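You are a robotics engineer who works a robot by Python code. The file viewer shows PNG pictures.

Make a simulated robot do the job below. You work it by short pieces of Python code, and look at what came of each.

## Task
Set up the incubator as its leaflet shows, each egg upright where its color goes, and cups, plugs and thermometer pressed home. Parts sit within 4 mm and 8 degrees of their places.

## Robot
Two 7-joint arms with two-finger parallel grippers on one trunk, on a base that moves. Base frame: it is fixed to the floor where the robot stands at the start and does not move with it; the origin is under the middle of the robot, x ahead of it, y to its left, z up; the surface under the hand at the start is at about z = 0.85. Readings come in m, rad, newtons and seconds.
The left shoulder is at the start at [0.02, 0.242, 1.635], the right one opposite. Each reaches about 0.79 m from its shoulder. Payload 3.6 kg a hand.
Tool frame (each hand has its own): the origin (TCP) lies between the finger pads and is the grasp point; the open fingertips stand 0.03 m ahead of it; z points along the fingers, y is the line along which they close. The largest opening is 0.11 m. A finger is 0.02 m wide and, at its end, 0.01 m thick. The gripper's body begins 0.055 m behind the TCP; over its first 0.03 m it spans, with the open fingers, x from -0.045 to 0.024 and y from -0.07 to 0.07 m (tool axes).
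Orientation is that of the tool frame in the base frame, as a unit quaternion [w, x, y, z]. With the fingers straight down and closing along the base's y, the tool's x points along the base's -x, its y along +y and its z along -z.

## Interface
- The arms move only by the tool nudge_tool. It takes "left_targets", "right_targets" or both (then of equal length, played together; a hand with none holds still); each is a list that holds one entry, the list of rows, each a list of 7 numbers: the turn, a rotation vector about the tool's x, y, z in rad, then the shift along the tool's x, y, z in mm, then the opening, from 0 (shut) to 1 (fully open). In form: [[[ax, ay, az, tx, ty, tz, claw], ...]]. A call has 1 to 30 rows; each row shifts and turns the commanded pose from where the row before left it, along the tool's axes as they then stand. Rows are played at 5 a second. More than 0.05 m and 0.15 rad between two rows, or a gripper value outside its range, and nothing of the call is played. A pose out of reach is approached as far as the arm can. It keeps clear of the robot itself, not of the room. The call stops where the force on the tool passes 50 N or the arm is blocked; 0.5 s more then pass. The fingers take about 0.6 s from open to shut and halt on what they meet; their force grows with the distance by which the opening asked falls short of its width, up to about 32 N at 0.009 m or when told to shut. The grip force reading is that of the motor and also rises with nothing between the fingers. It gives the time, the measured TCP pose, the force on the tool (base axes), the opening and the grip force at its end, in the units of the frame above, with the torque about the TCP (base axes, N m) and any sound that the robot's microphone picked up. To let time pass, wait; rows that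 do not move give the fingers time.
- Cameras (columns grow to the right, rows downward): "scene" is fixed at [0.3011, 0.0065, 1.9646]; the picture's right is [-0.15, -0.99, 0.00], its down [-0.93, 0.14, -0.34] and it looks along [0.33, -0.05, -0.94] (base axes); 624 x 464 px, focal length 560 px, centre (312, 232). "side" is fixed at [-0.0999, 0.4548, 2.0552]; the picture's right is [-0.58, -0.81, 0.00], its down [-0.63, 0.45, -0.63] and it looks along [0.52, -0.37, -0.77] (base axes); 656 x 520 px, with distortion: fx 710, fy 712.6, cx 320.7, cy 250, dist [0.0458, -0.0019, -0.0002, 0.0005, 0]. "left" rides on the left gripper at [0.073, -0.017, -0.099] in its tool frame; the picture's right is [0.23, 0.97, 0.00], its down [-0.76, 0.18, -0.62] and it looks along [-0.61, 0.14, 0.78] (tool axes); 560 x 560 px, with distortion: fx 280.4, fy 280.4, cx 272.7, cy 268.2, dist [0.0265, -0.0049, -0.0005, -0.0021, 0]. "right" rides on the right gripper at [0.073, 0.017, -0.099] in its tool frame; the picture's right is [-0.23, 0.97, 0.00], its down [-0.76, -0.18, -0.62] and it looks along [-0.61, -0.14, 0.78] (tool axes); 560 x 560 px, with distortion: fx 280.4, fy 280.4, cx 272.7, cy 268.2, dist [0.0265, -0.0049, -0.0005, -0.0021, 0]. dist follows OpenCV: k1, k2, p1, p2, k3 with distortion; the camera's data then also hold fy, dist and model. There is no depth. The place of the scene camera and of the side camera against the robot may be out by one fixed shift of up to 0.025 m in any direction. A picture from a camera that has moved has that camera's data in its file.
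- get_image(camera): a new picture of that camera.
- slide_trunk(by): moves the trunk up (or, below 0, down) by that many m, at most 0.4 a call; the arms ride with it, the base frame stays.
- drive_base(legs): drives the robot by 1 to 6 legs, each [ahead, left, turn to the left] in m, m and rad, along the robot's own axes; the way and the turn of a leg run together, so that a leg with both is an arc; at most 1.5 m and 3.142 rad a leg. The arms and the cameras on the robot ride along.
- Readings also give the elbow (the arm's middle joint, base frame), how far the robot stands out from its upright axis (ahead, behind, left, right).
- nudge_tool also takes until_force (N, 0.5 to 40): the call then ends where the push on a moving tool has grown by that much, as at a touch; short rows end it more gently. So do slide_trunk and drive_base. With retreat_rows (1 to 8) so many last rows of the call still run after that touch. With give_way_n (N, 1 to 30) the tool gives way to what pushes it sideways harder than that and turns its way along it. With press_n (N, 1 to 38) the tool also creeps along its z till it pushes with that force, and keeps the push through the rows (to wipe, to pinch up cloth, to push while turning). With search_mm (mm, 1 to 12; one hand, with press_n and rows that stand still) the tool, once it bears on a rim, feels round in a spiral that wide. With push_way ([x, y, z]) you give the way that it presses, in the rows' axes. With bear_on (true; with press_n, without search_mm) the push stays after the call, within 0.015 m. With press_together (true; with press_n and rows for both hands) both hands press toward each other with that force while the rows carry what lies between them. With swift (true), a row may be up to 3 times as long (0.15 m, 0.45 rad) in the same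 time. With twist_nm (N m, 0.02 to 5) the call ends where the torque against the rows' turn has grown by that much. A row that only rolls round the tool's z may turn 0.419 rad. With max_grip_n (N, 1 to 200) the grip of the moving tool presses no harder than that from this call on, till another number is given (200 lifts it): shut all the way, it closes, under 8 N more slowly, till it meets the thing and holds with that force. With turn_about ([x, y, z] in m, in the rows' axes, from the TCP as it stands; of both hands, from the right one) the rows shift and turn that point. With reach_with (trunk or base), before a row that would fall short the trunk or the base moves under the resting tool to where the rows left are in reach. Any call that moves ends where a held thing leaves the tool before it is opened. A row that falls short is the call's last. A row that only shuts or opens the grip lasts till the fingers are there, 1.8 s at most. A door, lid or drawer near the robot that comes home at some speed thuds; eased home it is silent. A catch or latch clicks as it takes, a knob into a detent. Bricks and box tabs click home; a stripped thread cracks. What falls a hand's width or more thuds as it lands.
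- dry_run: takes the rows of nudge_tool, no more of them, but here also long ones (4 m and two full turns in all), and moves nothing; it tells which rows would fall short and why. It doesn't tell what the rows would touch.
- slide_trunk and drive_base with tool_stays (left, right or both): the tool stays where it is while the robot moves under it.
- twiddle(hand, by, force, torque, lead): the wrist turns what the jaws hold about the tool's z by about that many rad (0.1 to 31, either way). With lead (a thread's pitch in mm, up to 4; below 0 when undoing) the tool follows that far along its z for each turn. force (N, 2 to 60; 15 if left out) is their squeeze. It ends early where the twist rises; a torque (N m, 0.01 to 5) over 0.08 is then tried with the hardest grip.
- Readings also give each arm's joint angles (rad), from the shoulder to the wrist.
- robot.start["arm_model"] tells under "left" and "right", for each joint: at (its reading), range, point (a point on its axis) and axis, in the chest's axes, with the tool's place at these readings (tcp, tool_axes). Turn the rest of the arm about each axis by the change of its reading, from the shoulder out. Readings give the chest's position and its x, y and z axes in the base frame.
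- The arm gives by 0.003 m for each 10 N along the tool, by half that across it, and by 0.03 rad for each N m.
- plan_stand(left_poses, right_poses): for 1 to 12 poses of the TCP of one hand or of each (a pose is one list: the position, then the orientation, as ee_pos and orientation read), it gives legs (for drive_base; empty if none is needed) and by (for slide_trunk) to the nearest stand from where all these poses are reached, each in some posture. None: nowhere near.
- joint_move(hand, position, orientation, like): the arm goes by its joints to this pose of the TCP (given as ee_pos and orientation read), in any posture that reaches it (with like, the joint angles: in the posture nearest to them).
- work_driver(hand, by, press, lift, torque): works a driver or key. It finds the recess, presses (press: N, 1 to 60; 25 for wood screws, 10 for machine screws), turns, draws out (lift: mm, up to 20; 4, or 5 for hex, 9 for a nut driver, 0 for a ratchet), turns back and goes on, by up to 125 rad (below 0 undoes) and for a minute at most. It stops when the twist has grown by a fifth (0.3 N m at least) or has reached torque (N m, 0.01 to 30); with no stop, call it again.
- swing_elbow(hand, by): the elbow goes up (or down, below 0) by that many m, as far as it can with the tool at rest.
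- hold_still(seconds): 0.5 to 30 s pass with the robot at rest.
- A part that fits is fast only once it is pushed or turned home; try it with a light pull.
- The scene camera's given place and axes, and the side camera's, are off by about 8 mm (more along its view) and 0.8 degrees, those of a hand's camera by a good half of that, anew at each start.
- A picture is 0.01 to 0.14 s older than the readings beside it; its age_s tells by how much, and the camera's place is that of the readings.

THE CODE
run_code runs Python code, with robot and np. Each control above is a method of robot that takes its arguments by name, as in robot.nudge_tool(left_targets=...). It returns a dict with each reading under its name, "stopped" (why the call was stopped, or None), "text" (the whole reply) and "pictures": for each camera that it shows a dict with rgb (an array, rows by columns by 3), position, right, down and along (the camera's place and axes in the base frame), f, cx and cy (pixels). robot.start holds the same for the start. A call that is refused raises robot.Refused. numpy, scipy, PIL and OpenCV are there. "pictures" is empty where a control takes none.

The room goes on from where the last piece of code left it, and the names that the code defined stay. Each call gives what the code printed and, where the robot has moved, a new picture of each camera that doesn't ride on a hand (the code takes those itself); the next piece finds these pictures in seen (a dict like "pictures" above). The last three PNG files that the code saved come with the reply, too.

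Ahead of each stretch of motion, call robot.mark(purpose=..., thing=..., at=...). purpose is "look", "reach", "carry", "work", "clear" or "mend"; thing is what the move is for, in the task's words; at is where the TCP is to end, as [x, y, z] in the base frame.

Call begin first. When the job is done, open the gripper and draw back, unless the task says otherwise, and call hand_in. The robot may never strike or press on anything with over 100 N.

Request:
begin()

```text
The code runs in /workdir/runs/start0.
t: 0.0
left_ee_pos: [0.3455, 0.0486, 1.1547]
left_orientation: [0.001, 0.0, 1.0, 0.0]
left_contact_force: [-0.3, 0.6, 0.5]
left_wrist_torque: [0.04, 0.0, 0.01]
left_grip_width: 0.1097
left_grip_force: 0.1
left_joint angles: [0.178, -0.08, -0.553, 1.513, 0.75, -2.112, 1.285]
left_elbow: [0.0973, 0.2012, 1.3374]
right_ee_pos: [0.397, -0.3602, 1.1997]
right_orientation: [0.0, 0.0, 1.0, -0.001]
right_contact_force: [-0.8, -0.4, -1.2]
right_wrist_torque: [-0.01, 0.03, 0.0]
right_grip_width: 0.1099
right_grip_force: 0.0
right_joint angles: [0.258, 0.059, 0.314, 1.578, 0.838, -2.334, 0.539]
right_elbow: [0.1264, -0.267, 1.3412]
trunk travel left (down, up): [-0.748, 0.015]
robot x, y, heading: [-0.0002, -0.0007, -0.002]
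stands out: [0.453, 0.27, 0.3, 0.43]
chest position: [0.0008, 0.0001, 1.6338]
chest axes: [[1.0, 0.0, 0.0], [0.0, 1.0, 0.0001], [0.0, -0.0001, 1.0]]
at 0 s; pictures: scene, side
```

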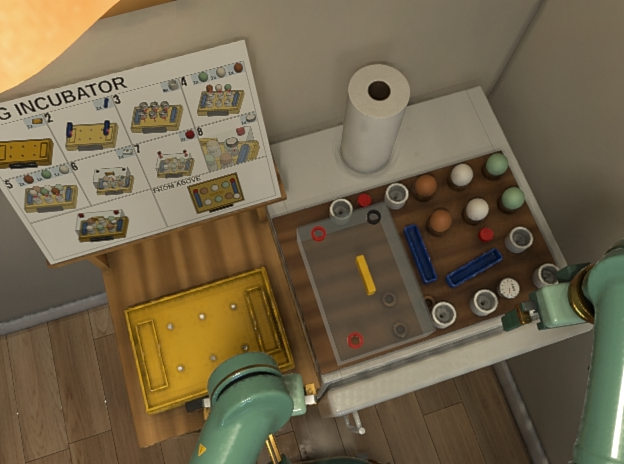

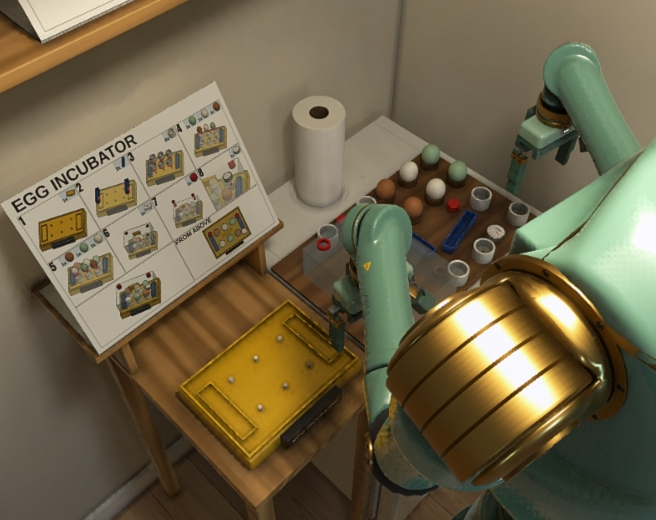

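```python
from PIL import Image
import cv2, os
print(robot.start.keys())
print(robot.start['arm_model'])
ims={}
for c in ['scene','side','left','right']:
    r=robot.get_image(c)
    print(c, r.keys(), r['pictures'][c].keys())
    ims[c]=r['pictures'][c]
    print({k:v for k,v in ims[c].items() if k!='rgb'})
def save(a,name,scale=1):
    im=Image.fromarray(np.asarray(a).astype(np.uint8))
    if scale!=1: im=im.resize((int(im.width*scale),int(im.height*scale)),Image.LANCZOS)
    im.save(name)
save(ims['left']['rgb'],'l.png',1.6)
save(ims['right']['rgb'],'r.png',1.6)
save(ims['scene']['rgb'][30:280,0:300],'s.png',4)
```

```text
dict_keys(['stopped', 'text', 't', 'left_ee_pos', 'left_orientation', 'left_contact_force', 'left_wrist_torque', 'left_grip_width', 'left_grip_force', 'left_joint angles', 'left_elbow', 'right_ee_pos', 'right_orientation', 'right_contact_force', 'right_wrist_torque', 'right_grip_width', 'right_grip_force', 'right_joint angles', 'right_elbow', 'trunk travel left (down, up)', 'robot x, y, heading', 'stands out', 'chest position', 'chest axes', 'pictures', 'arm_model'])
{'left': {'at': [0.17802, -0.08011, -0.55257, 1.51407, 0.75084, -2.11272, 1.28526], 'range': [[-1.15192, 2.96706], [-0.40143, 2.56563], [-2.56563, 2.56563], [0.03491, 2.51327], [-2.86234, 2.86234], [-2.86234, 2.86234], [-3.00197, 3.00197]], 'point': [[0.0195, 0.1739, 0.0002], [0.0195, 0.2419, 0.0002], [0.0361, 0.2344, -0.0916], [0.0989, 0.2016, -0.3002], [0.18, 0.1516, -0.3165], [0.3443, 0.0484, -0.2898], [0.3443, 0.0484, -0.3448]], 'axis': [[0.0, -1.0, 0.0001], [0.9841, 0.0, 0.1774], [-0.1768, 0.0802, 0.981], [-0.5287, -0.8484, -0.0259], [-0.8389, 0.5269, -0.1364], [-0.8308, -0.2438, 0.5003], [0.0002, 0.0001, 1.0]], 'slides': [False, False, False, False, False, False, False], 'tcp': [0.3442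, 0.0484, -0.4798], 'tool_axes': [[-1.0, 0.0001, 0.0002], [0.0001, 1.0, -0.0001], [-0.0002, -0.0001, -1.0]]}, 'right': {'at': [0.25813, 0.05882, 0.31398, 1.57795, 0.83776, -2.33403, 0.53861], 'range': [[-1.15192, 2.96706], [-0.40143, 2.56563], [-2.56563, 2.56563], [0.03491, 2.51327], [-2.86234, 2.86234], [-2.86234, 2.86234], [-3.00197, 3.00197]], 'point': [[0.0195, -0.1735, 0.0003], [0.0195, -0.2415, 0.0003], [0.0434, -0.247, -0.09], [0.1258, -0.2689, -0.2932], [0.2176, -0.299, -0.2966], [0.3964, -0.3593, -0.2442], [0.3964, -0.3593, -0.2992]], 'axis': [[0.0, -1.0, 0.0001], [-0.9668, 0.0, -0.2556], [0.2552, -0.0589, -0.9651], [-0.3129, -0.9495, -0.0248], [0.913, -0.3078, 0.2677], [0.4438, -0.7434, -0.5004], [-0.0005, -0.0001, -1.0]], 'slides': [False, False, False, False, False, False, False], 'tcp': [0.3963, -0.3594, -0.4342], 'tool_axes': [[-1.0, 0.0, 0.0005], [0.0, 1.0, -0.0001], [-0.0005, -0.0001, -1.0]]}}
Traceback (most recent call last):
  File "code1", line 8, in <module>
    r=robot.get_image(c)
TypeError: Robot.__getattr__.<locals>.call() takes 0 positional arguments but 1 was given
at 0 s; pictures: none, as the robot has not moved
```

```python
ims={}
for c in ['scene','side','left','right']:
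    r=robot.get_image(camera=c)
    print(c, r.keys(), r['pictures'][c].keys())
    ims[c]=r['pictures'][c]
    print({k:v for k,v in ims[c].items() if k!='rgb'})
def save(a,name,scale=1):
    im=Image.fromarray(np.asarray(a).astype(np.uint8))
    if scale!=1: im=im.resize((int(im.width*scale),int(im.height*scale)),Image.LANCZOS)
    im.save(name)
save(ims['left']['rgb'],'l.png',1.6)
save(ims['right']['rgb'],'r.png',1.6)
save(ims['scene']['rgb'][30:280,0:300],'s.png',4)
```

```text
scene dict_keys(['stopped', 'text', 'taken', 'pictures']) dict_keys(['position', 'right', 'down', 'along', 'f', 'cx', 'cy', 'age_s', 'rgb'])
{'position': array([0.3011, 0.0065, 1.9646]), 'right': array([-0.1503, -0.9886,  0.    ]), 'down': array([-0.9315,  0.1416, -0.335 ]), 'along': array([ 0.3312, -0.0504, -0.9422]), 'f': 559.6, 'cx': 312.0, 'cy': 232.0, 'age_s': 0.104}
side dict_keys(['stopped', 'text', 'taken', 'pictures']) dict_keys(['position', 'right', 'down', 'along', 'f', 'cx', 'cy', 'fy', 'dist', 'model', 'age_s', 'rgb'])
{'position': array([-0.0999,  0.4548,  2.0552]), 'right': array([-0.581 , -0.8139,  0.    ]), 'down': array([-0.6291,  0.4491, -0.6345]), 'along': array([ 0.5164, -0.3686, -0.773 ]), 'f': 710.0, 'cx': 320.7, 'cy': 250.0, 'fy': 712.6, 'dist': array([ 0.0458, -0.0019, -0.0002,  0.0005,  0.    ]), 'model': 'radial', 'age_s': 0.074}
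left dict_keys(['stopped', 'text', 'taken', 'pictures']) dict_keys(['position', 'right', 'down', 'along', 'f', 'cx', 'cy', 'fy', 'dist', 'model', 'age_s', 'rgb'])
{'position': array([0.2707, 0.0311, 1.2527]), 'right': array([-2.274e-01,  9.738e-01, -4.000e-04]), 'down': array([0.7617, 0.1782, 0.623 ]), 'along': array([ 0.6067,  0.1414, -0.7822]), 'f': 280.4, 'cx': 272.7, 'cy': 268.2, 'fy': 280.4, 'dist': array([ 0.0265, -0.0049, -0.0005, -0.0021,  0.    ]), 'model': 'radial', 'age_s': 0.025}
right dict_keys(['stopped', 'text', 'taken', 'pictures']) dict_keys(['position', 'right', 'down', 'along', 'f', 'cx', 'cy', 'fy', 'dist', 'model', 'age_s', 'rgb'])
{'position': array([ 0.3233, -0.3428,  1.2985]), 'right': array([2.265e-01, 9.740e-01, 6.000e-04]), 'down': array([ 0.7618, -0.1776,  0.6231]), 'along': array([ 0.607 , -0.1407, -0.7821]), 'f': 280.4, 'cx': 272.7, 'cy': 268.2, 'fy': 280.4, 'dist': array([ 0.0265, -0.0049, -0.0005, -0.0021,  0.    ]), 'model': 'radial', 'age_s': 0.029}
at 0 s; pictures: l.png, r.png, s.png
```

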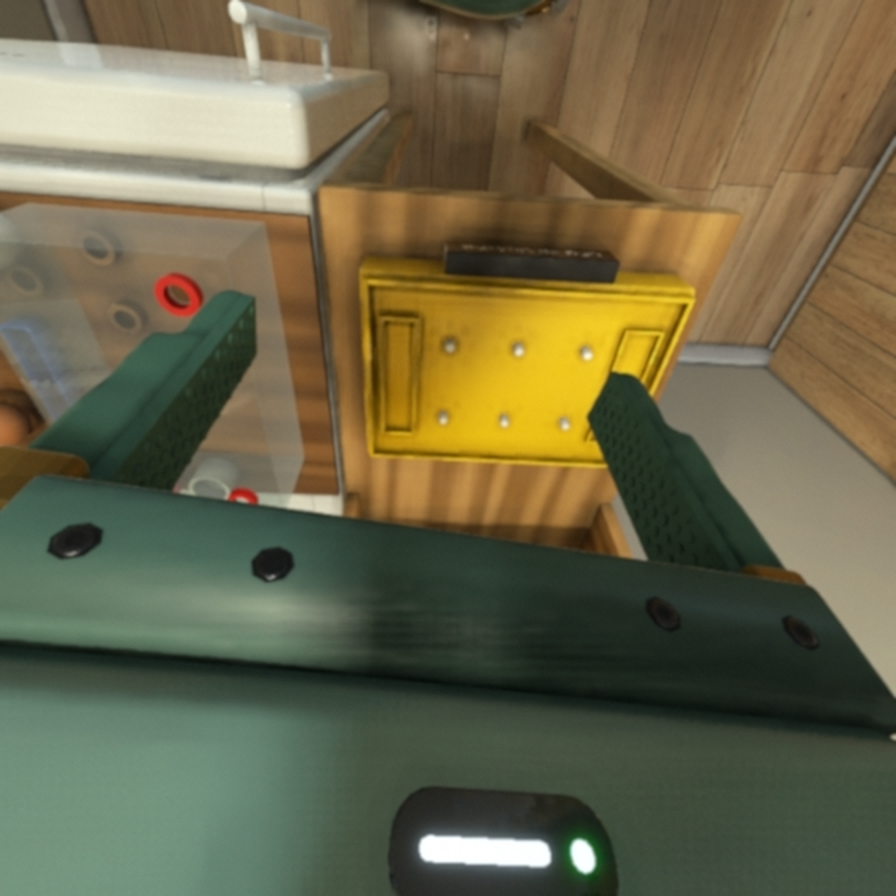

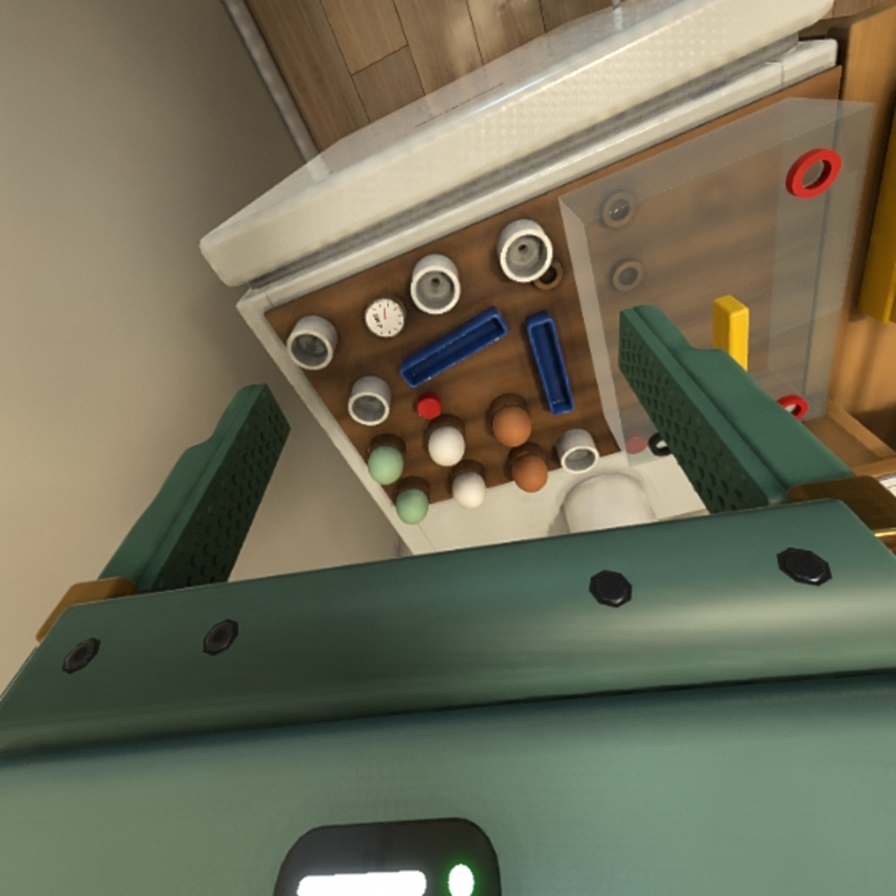

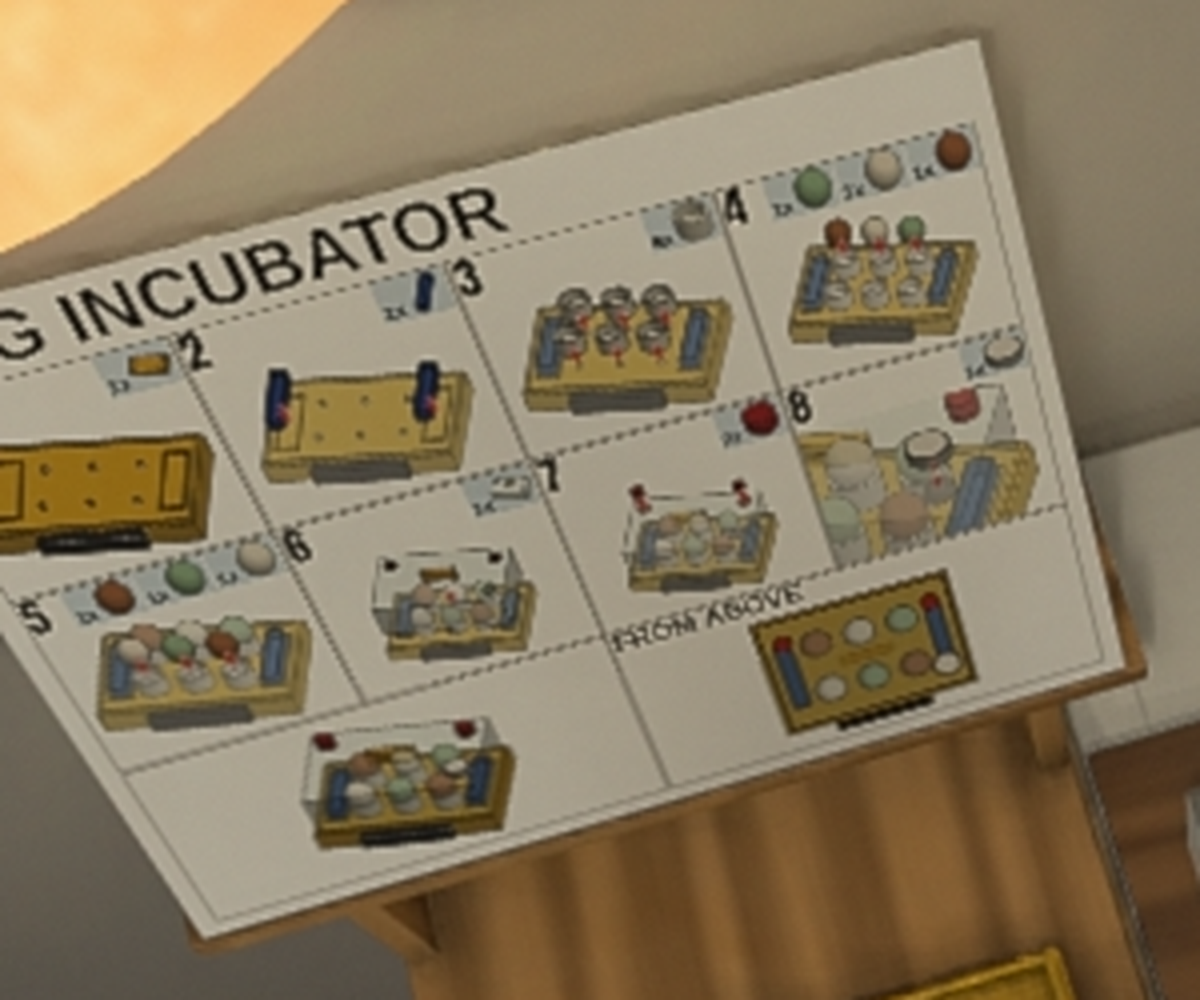

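```python
def grab(c,n=6):
    acc=None
    for i in range(n):
        p=robot.get_image(camera=c)['pictures'][c]
        a=p['rgb'].astype(np.float32)
        acc=a if acc is None else acc+a
    p=dict(p); p['rgb']=(acc/n)
    return p
def save(a,name,scale=1,gain=1.0):
    a=np.clip(np.asarray(a).astype(np.float32)*gain,0,255).astype(np.uint8)
    im=Image.fromarray(a)
    if scale!=1: im=im.resize((int(im.width*scale),int(im.height*scale)),Image.BICUBIC)
    im.save(name)
I0={c:grab(c,10) for c in ['scene','side','left','right']}
save(I0['side']['rgb'][70:370,0:300],'a.png',4,1.3)
save(I0['scene']['rgb'][140:390,270:580],'b.png',4,1.3)
save(I0['scene']['rgb'][100:260,60:290],'c.png',6,1.4)
```

```text
at 0 s; pictures: a.png, b.png, c.png
```

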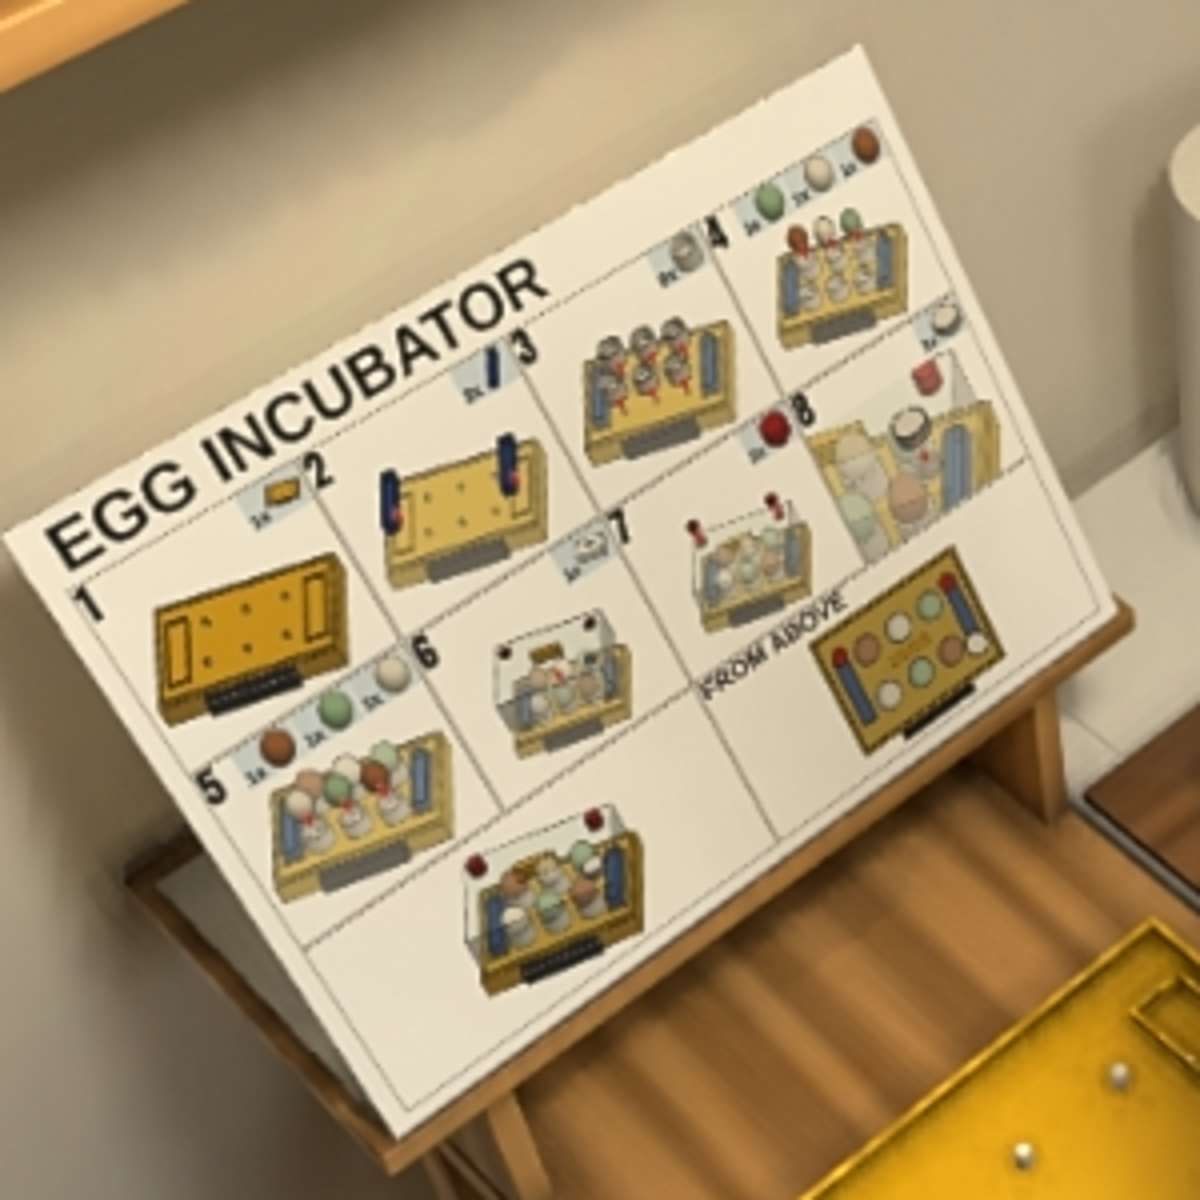

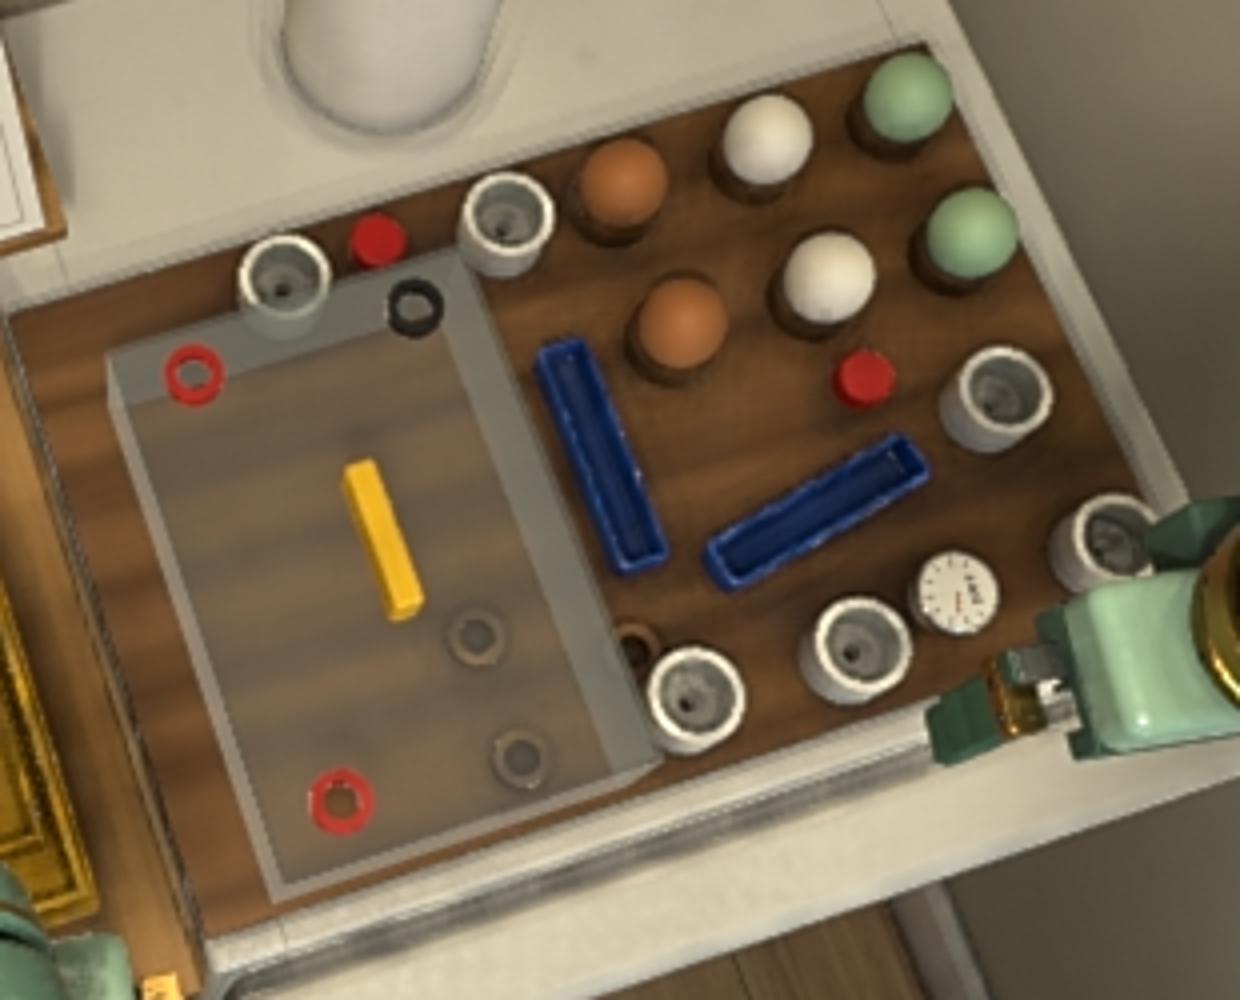

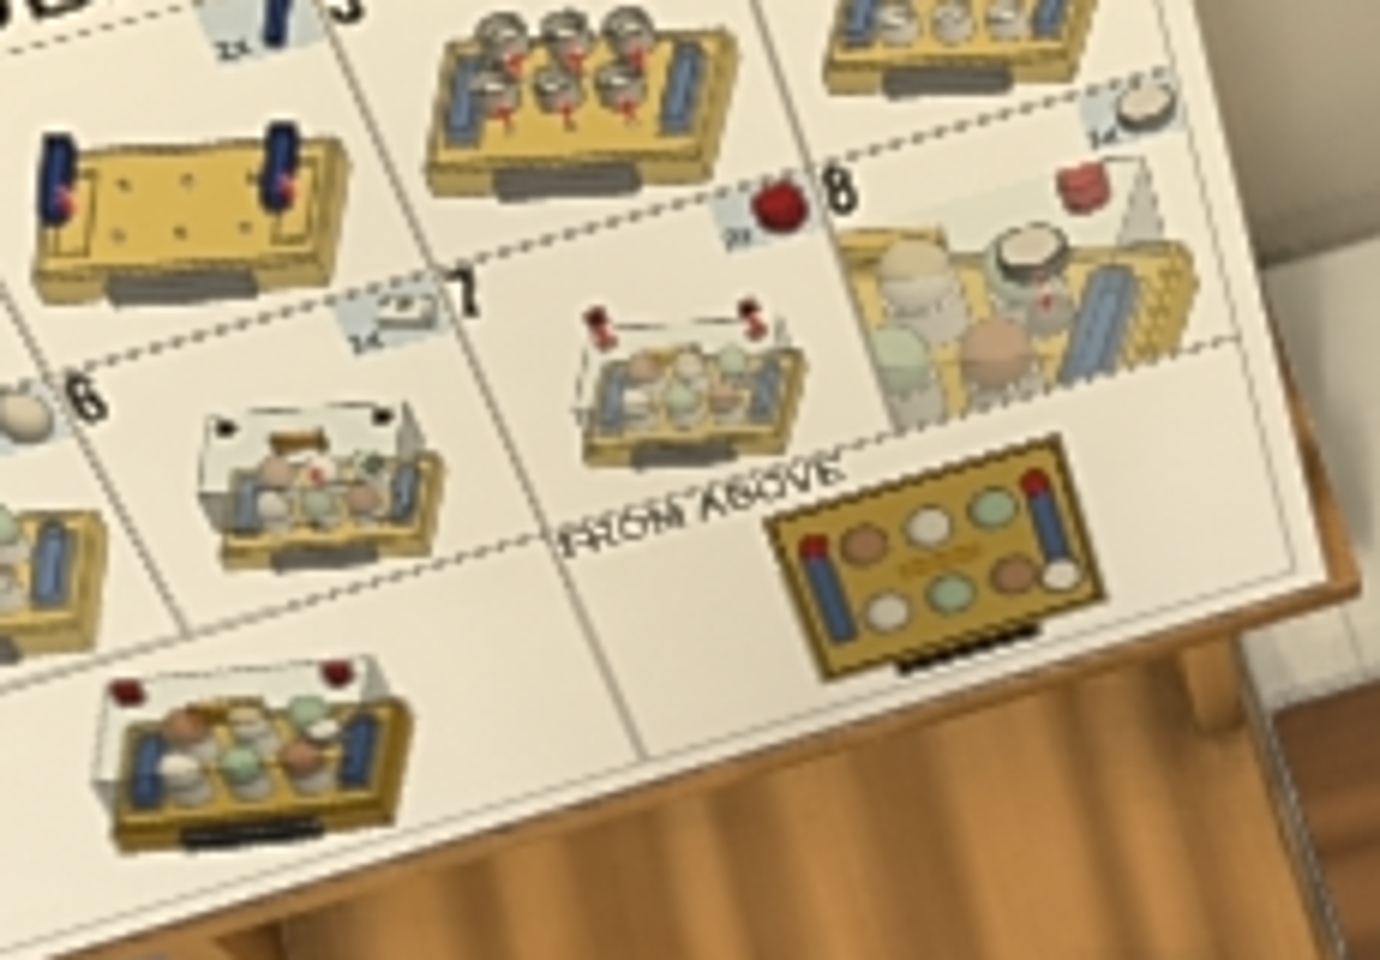

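```python
from PIL import ImageDraw
from scipy.spatial.transform import Rotation as Rot
from scipy.optimize import least_squares
def camK(p):
    K=np.array([[p['f'],0,p['cx']],[0,p.get('fy',p['f']),p['cy']],[0,0,1.]])
    d=np.array(p.get('dist',np.zeros(5)),float)
    return K,d
def camR(p):
    R=np.stack([p['right'],p['down'],p['along']],1)
    u,s,vt=np.linalg.svd(R); return u@vt
def proj(p,X):
    X=np.atleast_2d(np.asarray(X,float)); K,d=camK(p); R=camR(p)
    Y=(X-p['position'])@R
    x=Y[:,0]/Y[:,2]; y=Y[:,1]/Y[:,2]; r2=x*x+y*y
    k=1+d[0]*r2+d[1]*r2**2+d[4]*r2**3
    xd=x*k+2*d[2]*x*y+d[3]*(r2+2*x*x); yd=y*k+d[2]*(r2+2*y*y)+2*d[3]*x*y
    return np.stack([K[0,0]*xd+K[0,2],K[1,1]*yd+K[1,2]],1)
def ray(p,uv):
    K,d=camK(p); uv=np.atleast_2d(np.asarray(uv,float))
    n=cv2.undistortPointsIter(uv.reshape(-1,1,2),K,d,None,None,(3,50,1e-9)).reshape(-1,2)
    v=np.c_[n,np.ones(len(n))]@camR(p).T
    return v/np.linalg.norm(v,axis=1,keepdims=True)
def onz(p,uv,z):
    v=ray(p,uv); t=(z-p['position'][2])/v[:,2]
    return p['position']+v*t[:,None]
def tri(obs):
    A=np.zeros((3,3)); b=np.zeros(3)
    for p,uv in obs:
        v=ray(p,uv)[0]; M=np.eye(3)-np.outer(v,v); A+=M; b+=M@p['position']
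    X=np.linalg.solve(A,b)
    return X,[np.round(proj(p,X)[0]-np.array(uv),1) for p,uv in obs]
def crop(p,box,name,s=6,gain=1.0,pts=None,lines=None,step=10):
    x0,y0,x1,y1=box
    a=np.clip(p['rgb'][y0:y1,x0:x1].astype(np.float32)*gain,0,255).astype(np.uint8)
    im=Image.fromarray(a).resize((a.shape[1]*s,a.shape[0]*s),Image.BICUBIC)
    d=ImageDraw.Draw(im)
    T=lambda q:((q[0]-x0+0.5)*s,(q[1]-y0+0.5)*s)
    for x in range((x0//step+1)*step,x1,step):
        u=T((x,0))[0]; d.line([(u,0),(u,6)],fill=(0,255,255)); d.text((u-8,7),str(x),fill=(0,255,255))
    for y in range((y0//step+1)*step,y1,step):
        v=T((0,y))[1]; d.line([(0,v),(6,v)],fill=(0,255,255)); d.text((8,v-5),str(y),fill=(0,255,255))
    if pts is not None:
        for q in pts:
            u,v=T(q); d.line([(u-4,v),(u+4,v)],fill=(255,0,255)); d.line([(u,v-4),(u,v+4)],fill=(255,0,255))
    if lines is not None:
        for L in lines: d.line([T(q) for q in L],fill=(0,255,0))
    if name: im.save(name)
    return im
crop(I0['scene'],(110,255,310,425),'a.png',6,1.3)
crop(I0['side'],(170,290,370,480),'b.png',6,1.2)
crop(I0['left'],(215,140,445,305),'c.png',6,1.0)
```

```text
at 0 s; pictures: a.png, b.png, c.png
```

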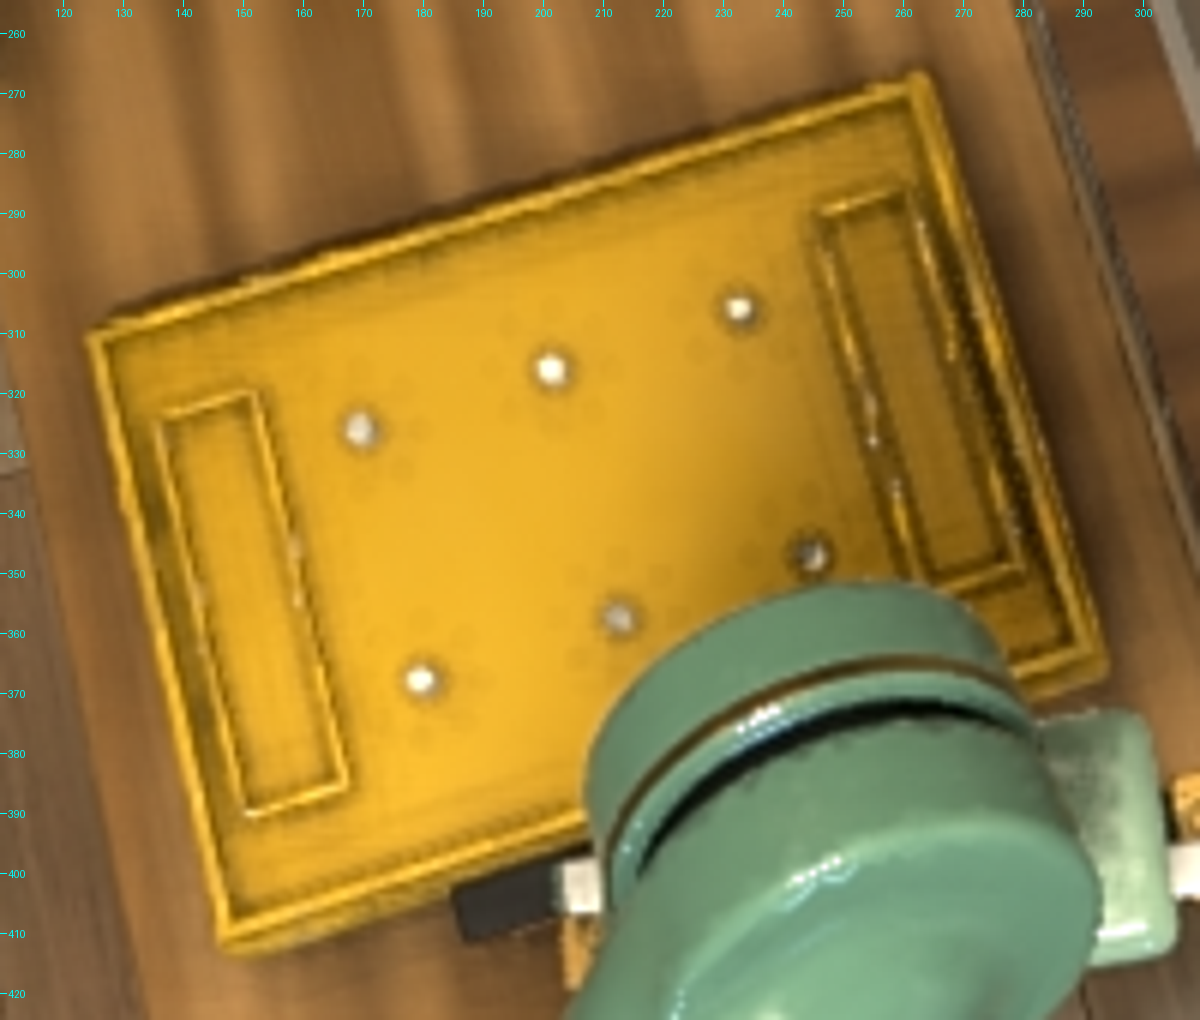

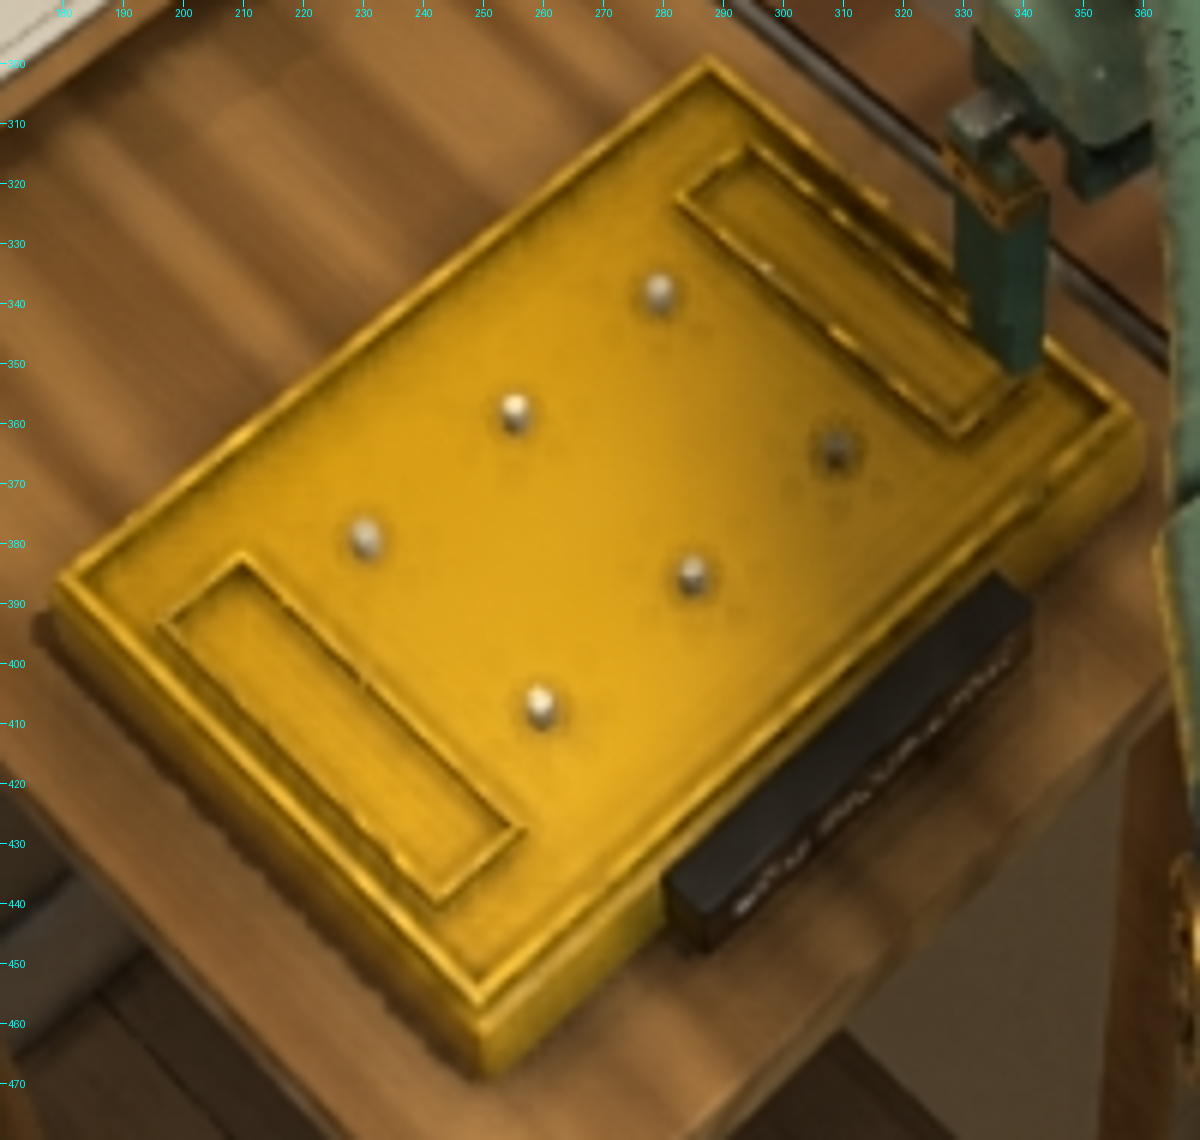

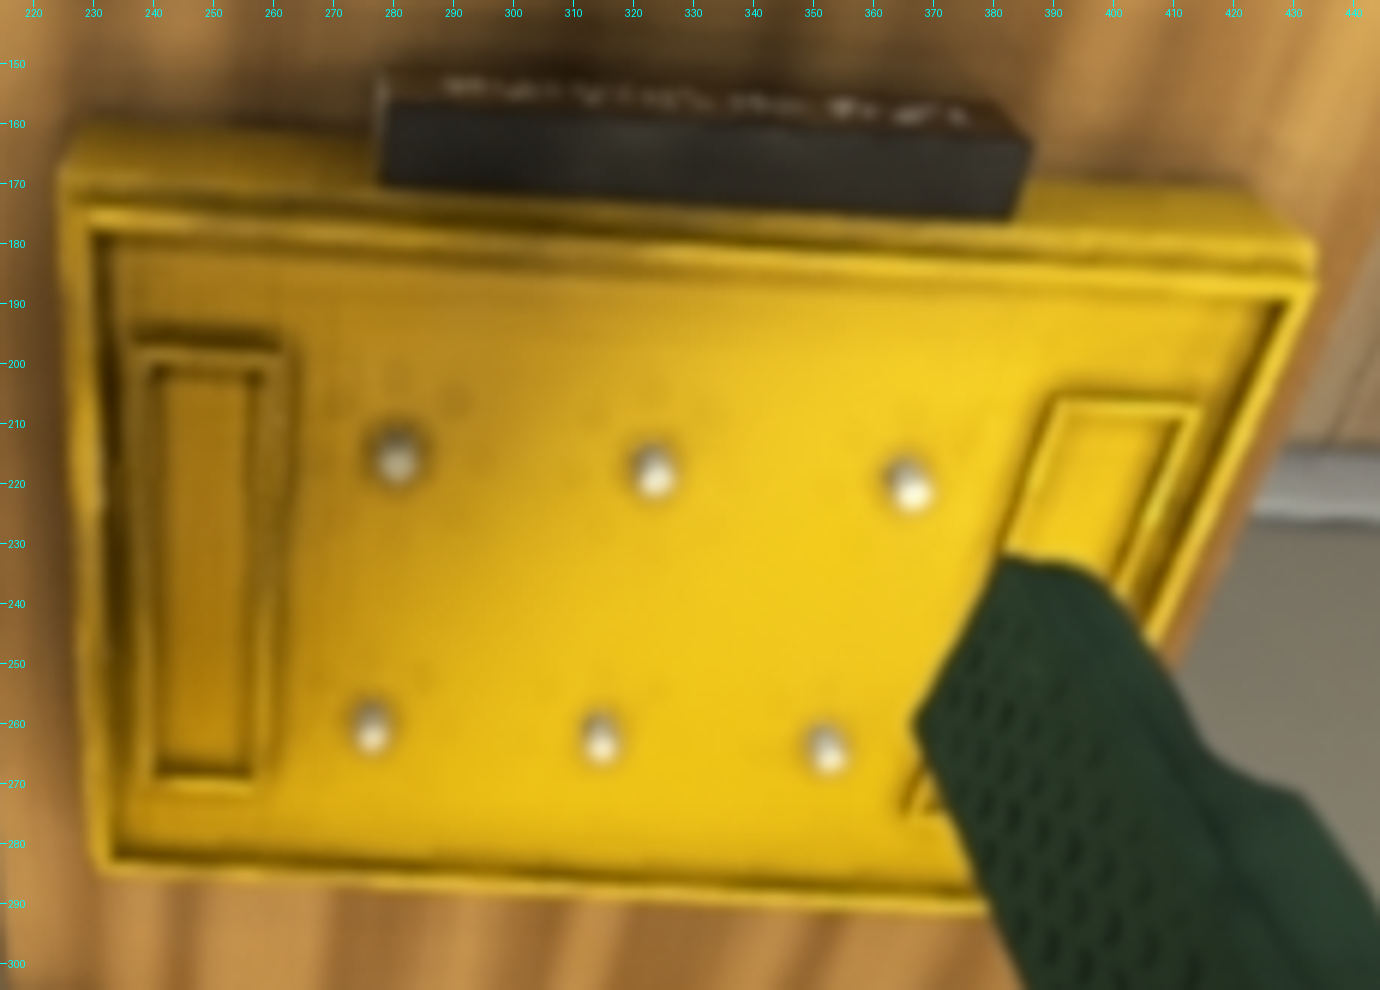

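```python
crop(I0['right'],(160,120,400,340),'a.png',6,1.2)
crop(I0['scene'],(385,140,575,340),'b.png',7,1.3)
crop(I0['side'],(350,130,545,300),'c.png',7,1.3)
```

```text
at 0 s; pictures: a.png, b.png, c.png
```

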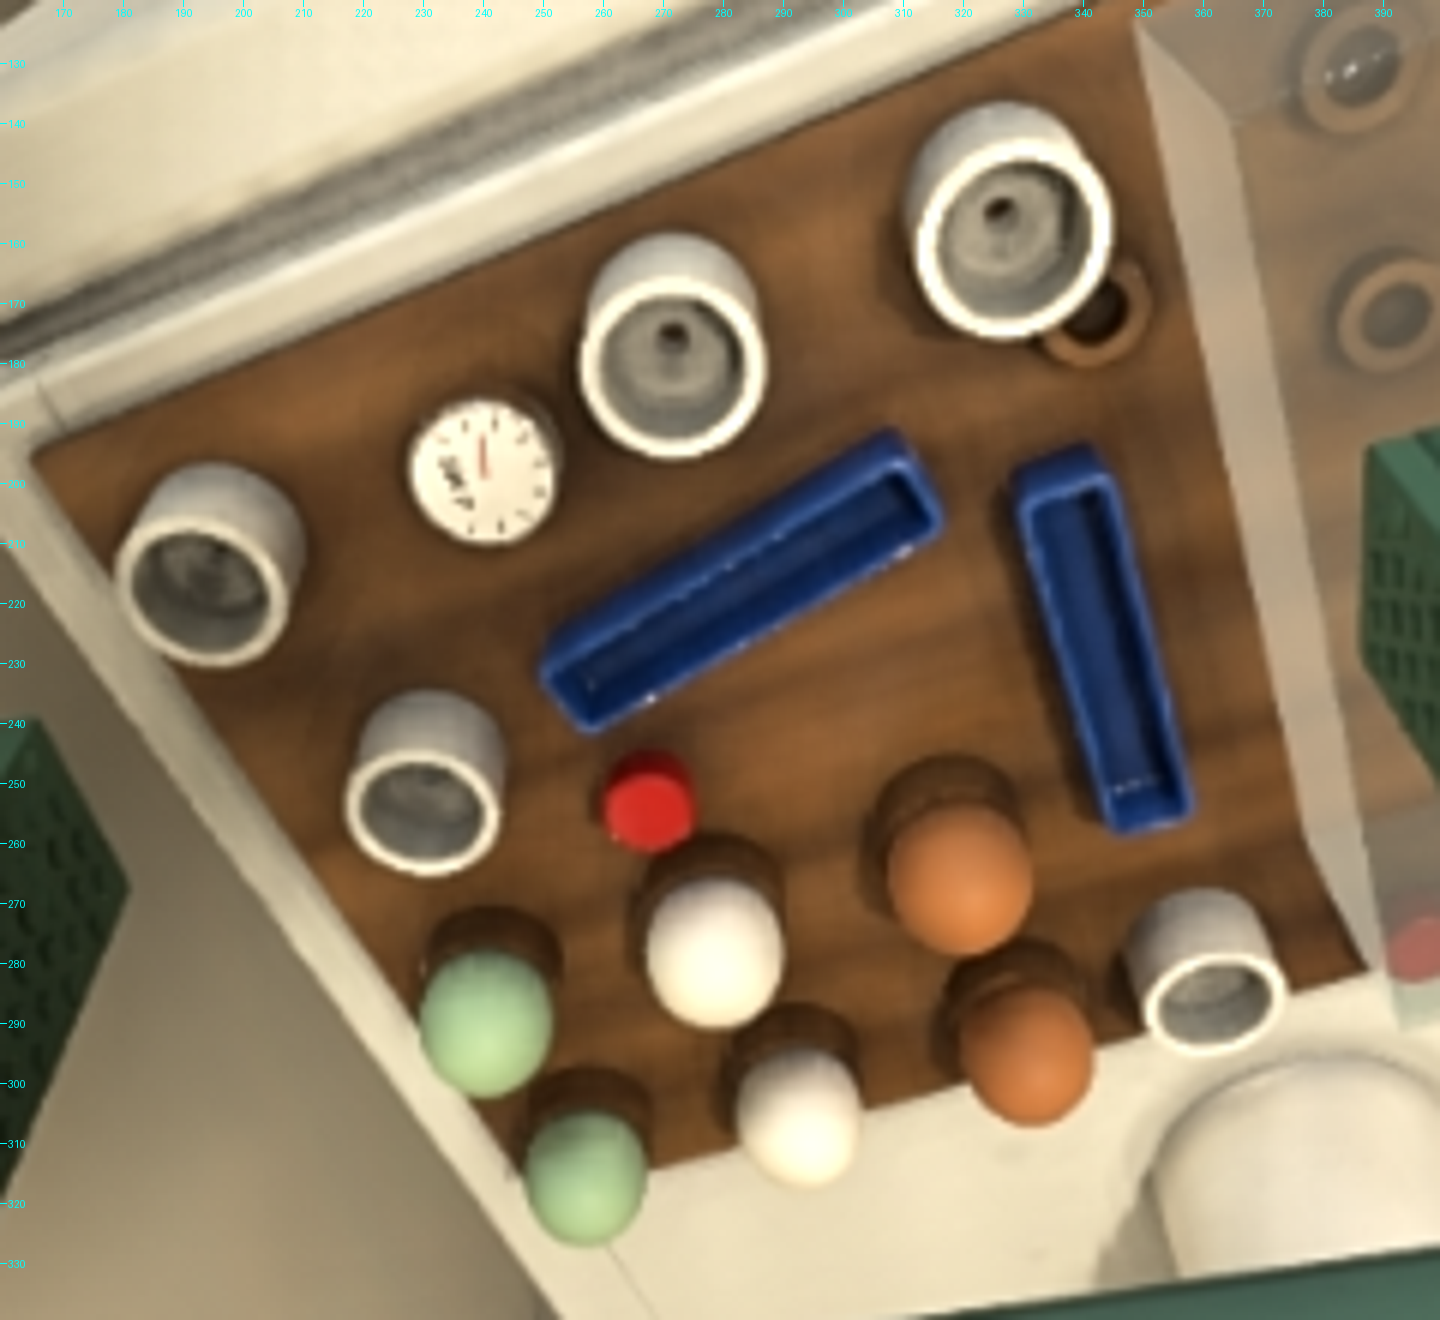

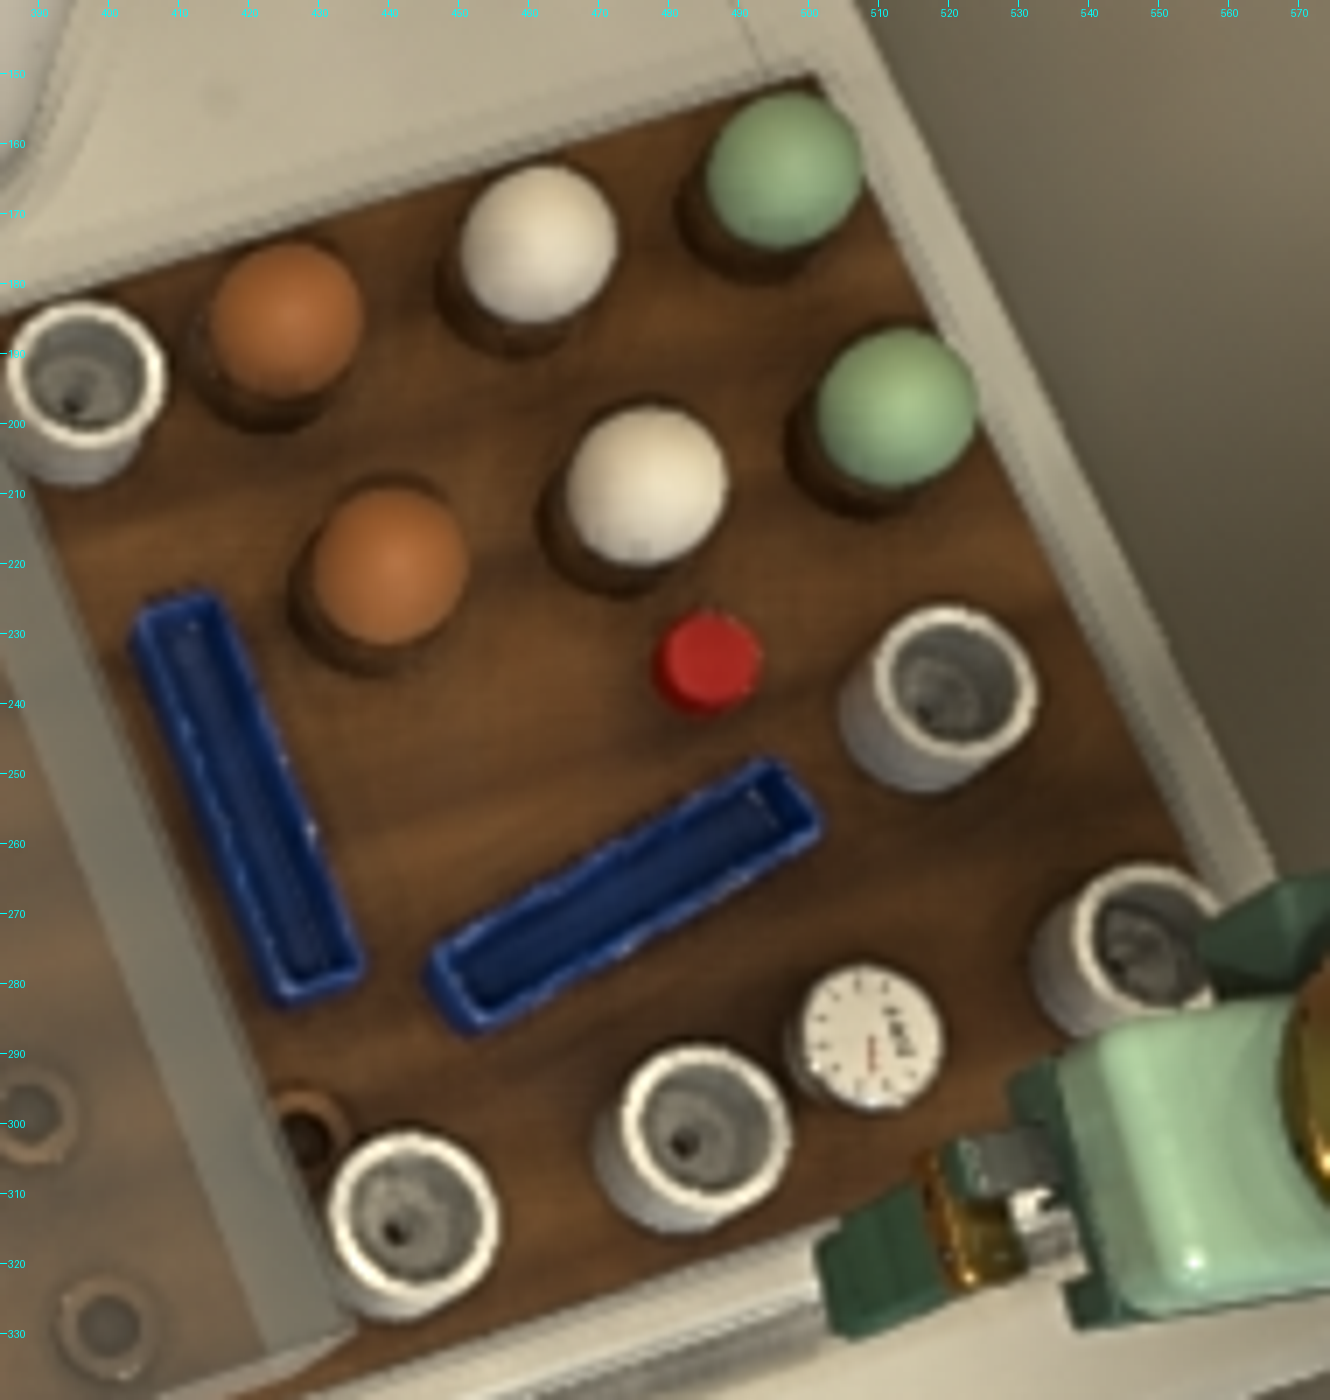

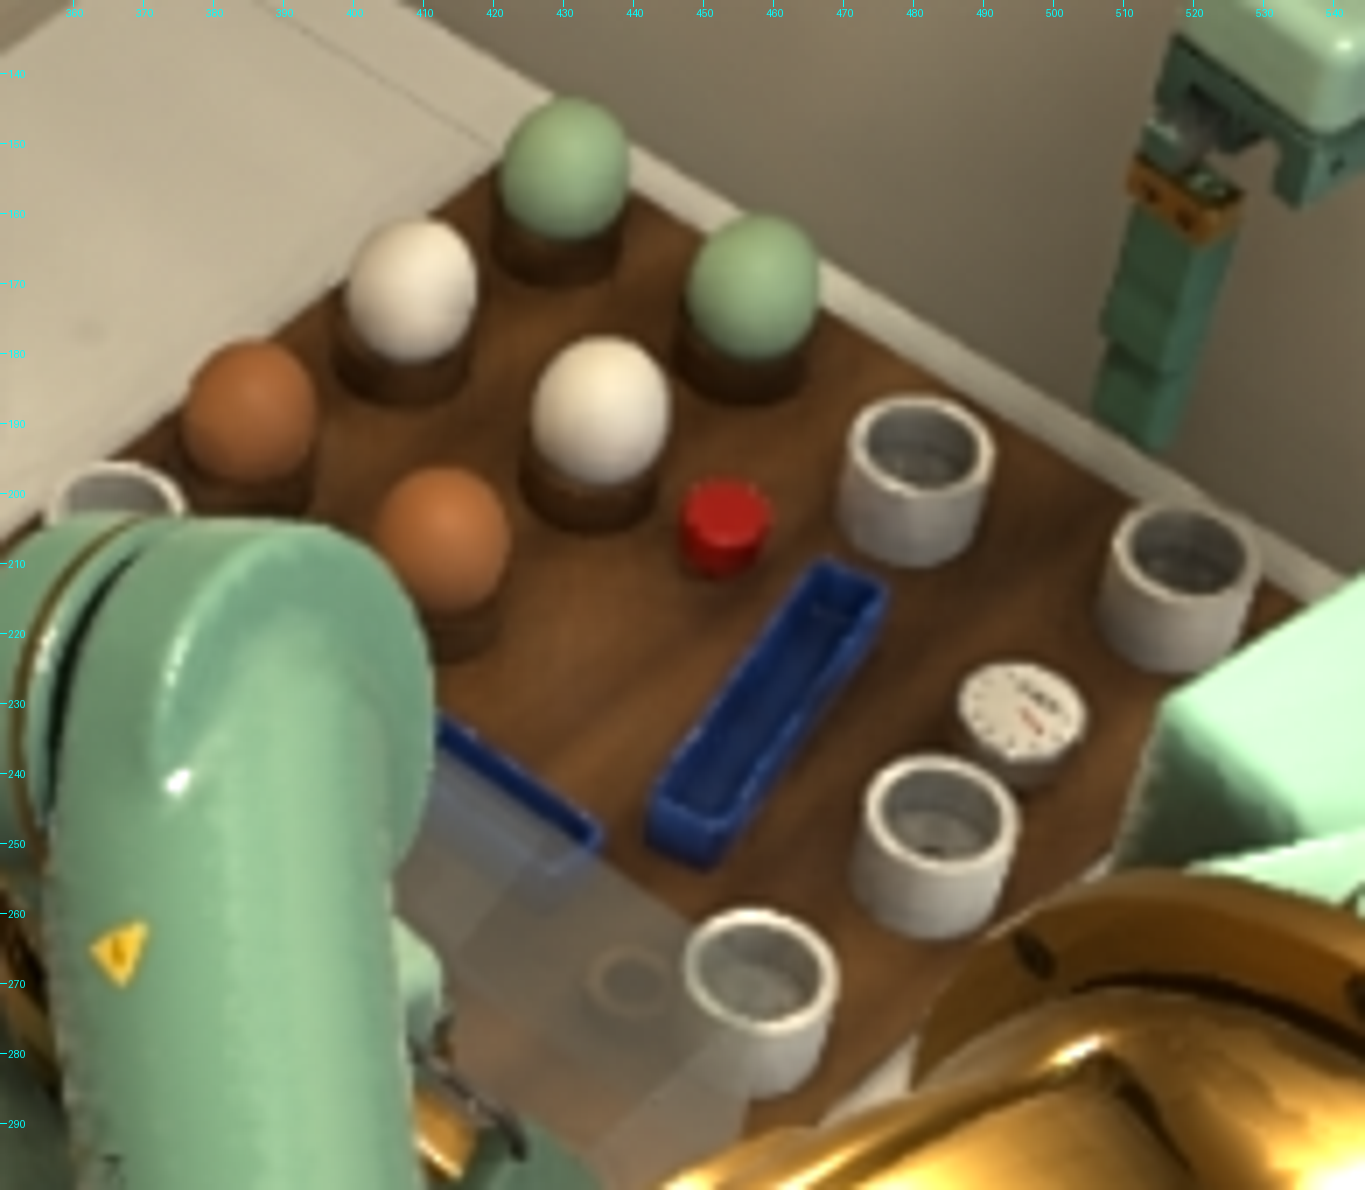

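```python
crop(I0['right'],(330,40,560,310),'a.png',5,1.2)
crop(I0['scene'],(280,185,450,380),'b.png',7,1.3)
crop(I0['left'],(0,110,225,330),'c.png',6,1.2)
```

```text
at 0 s; pictures: a.png, b.png, c.png
```

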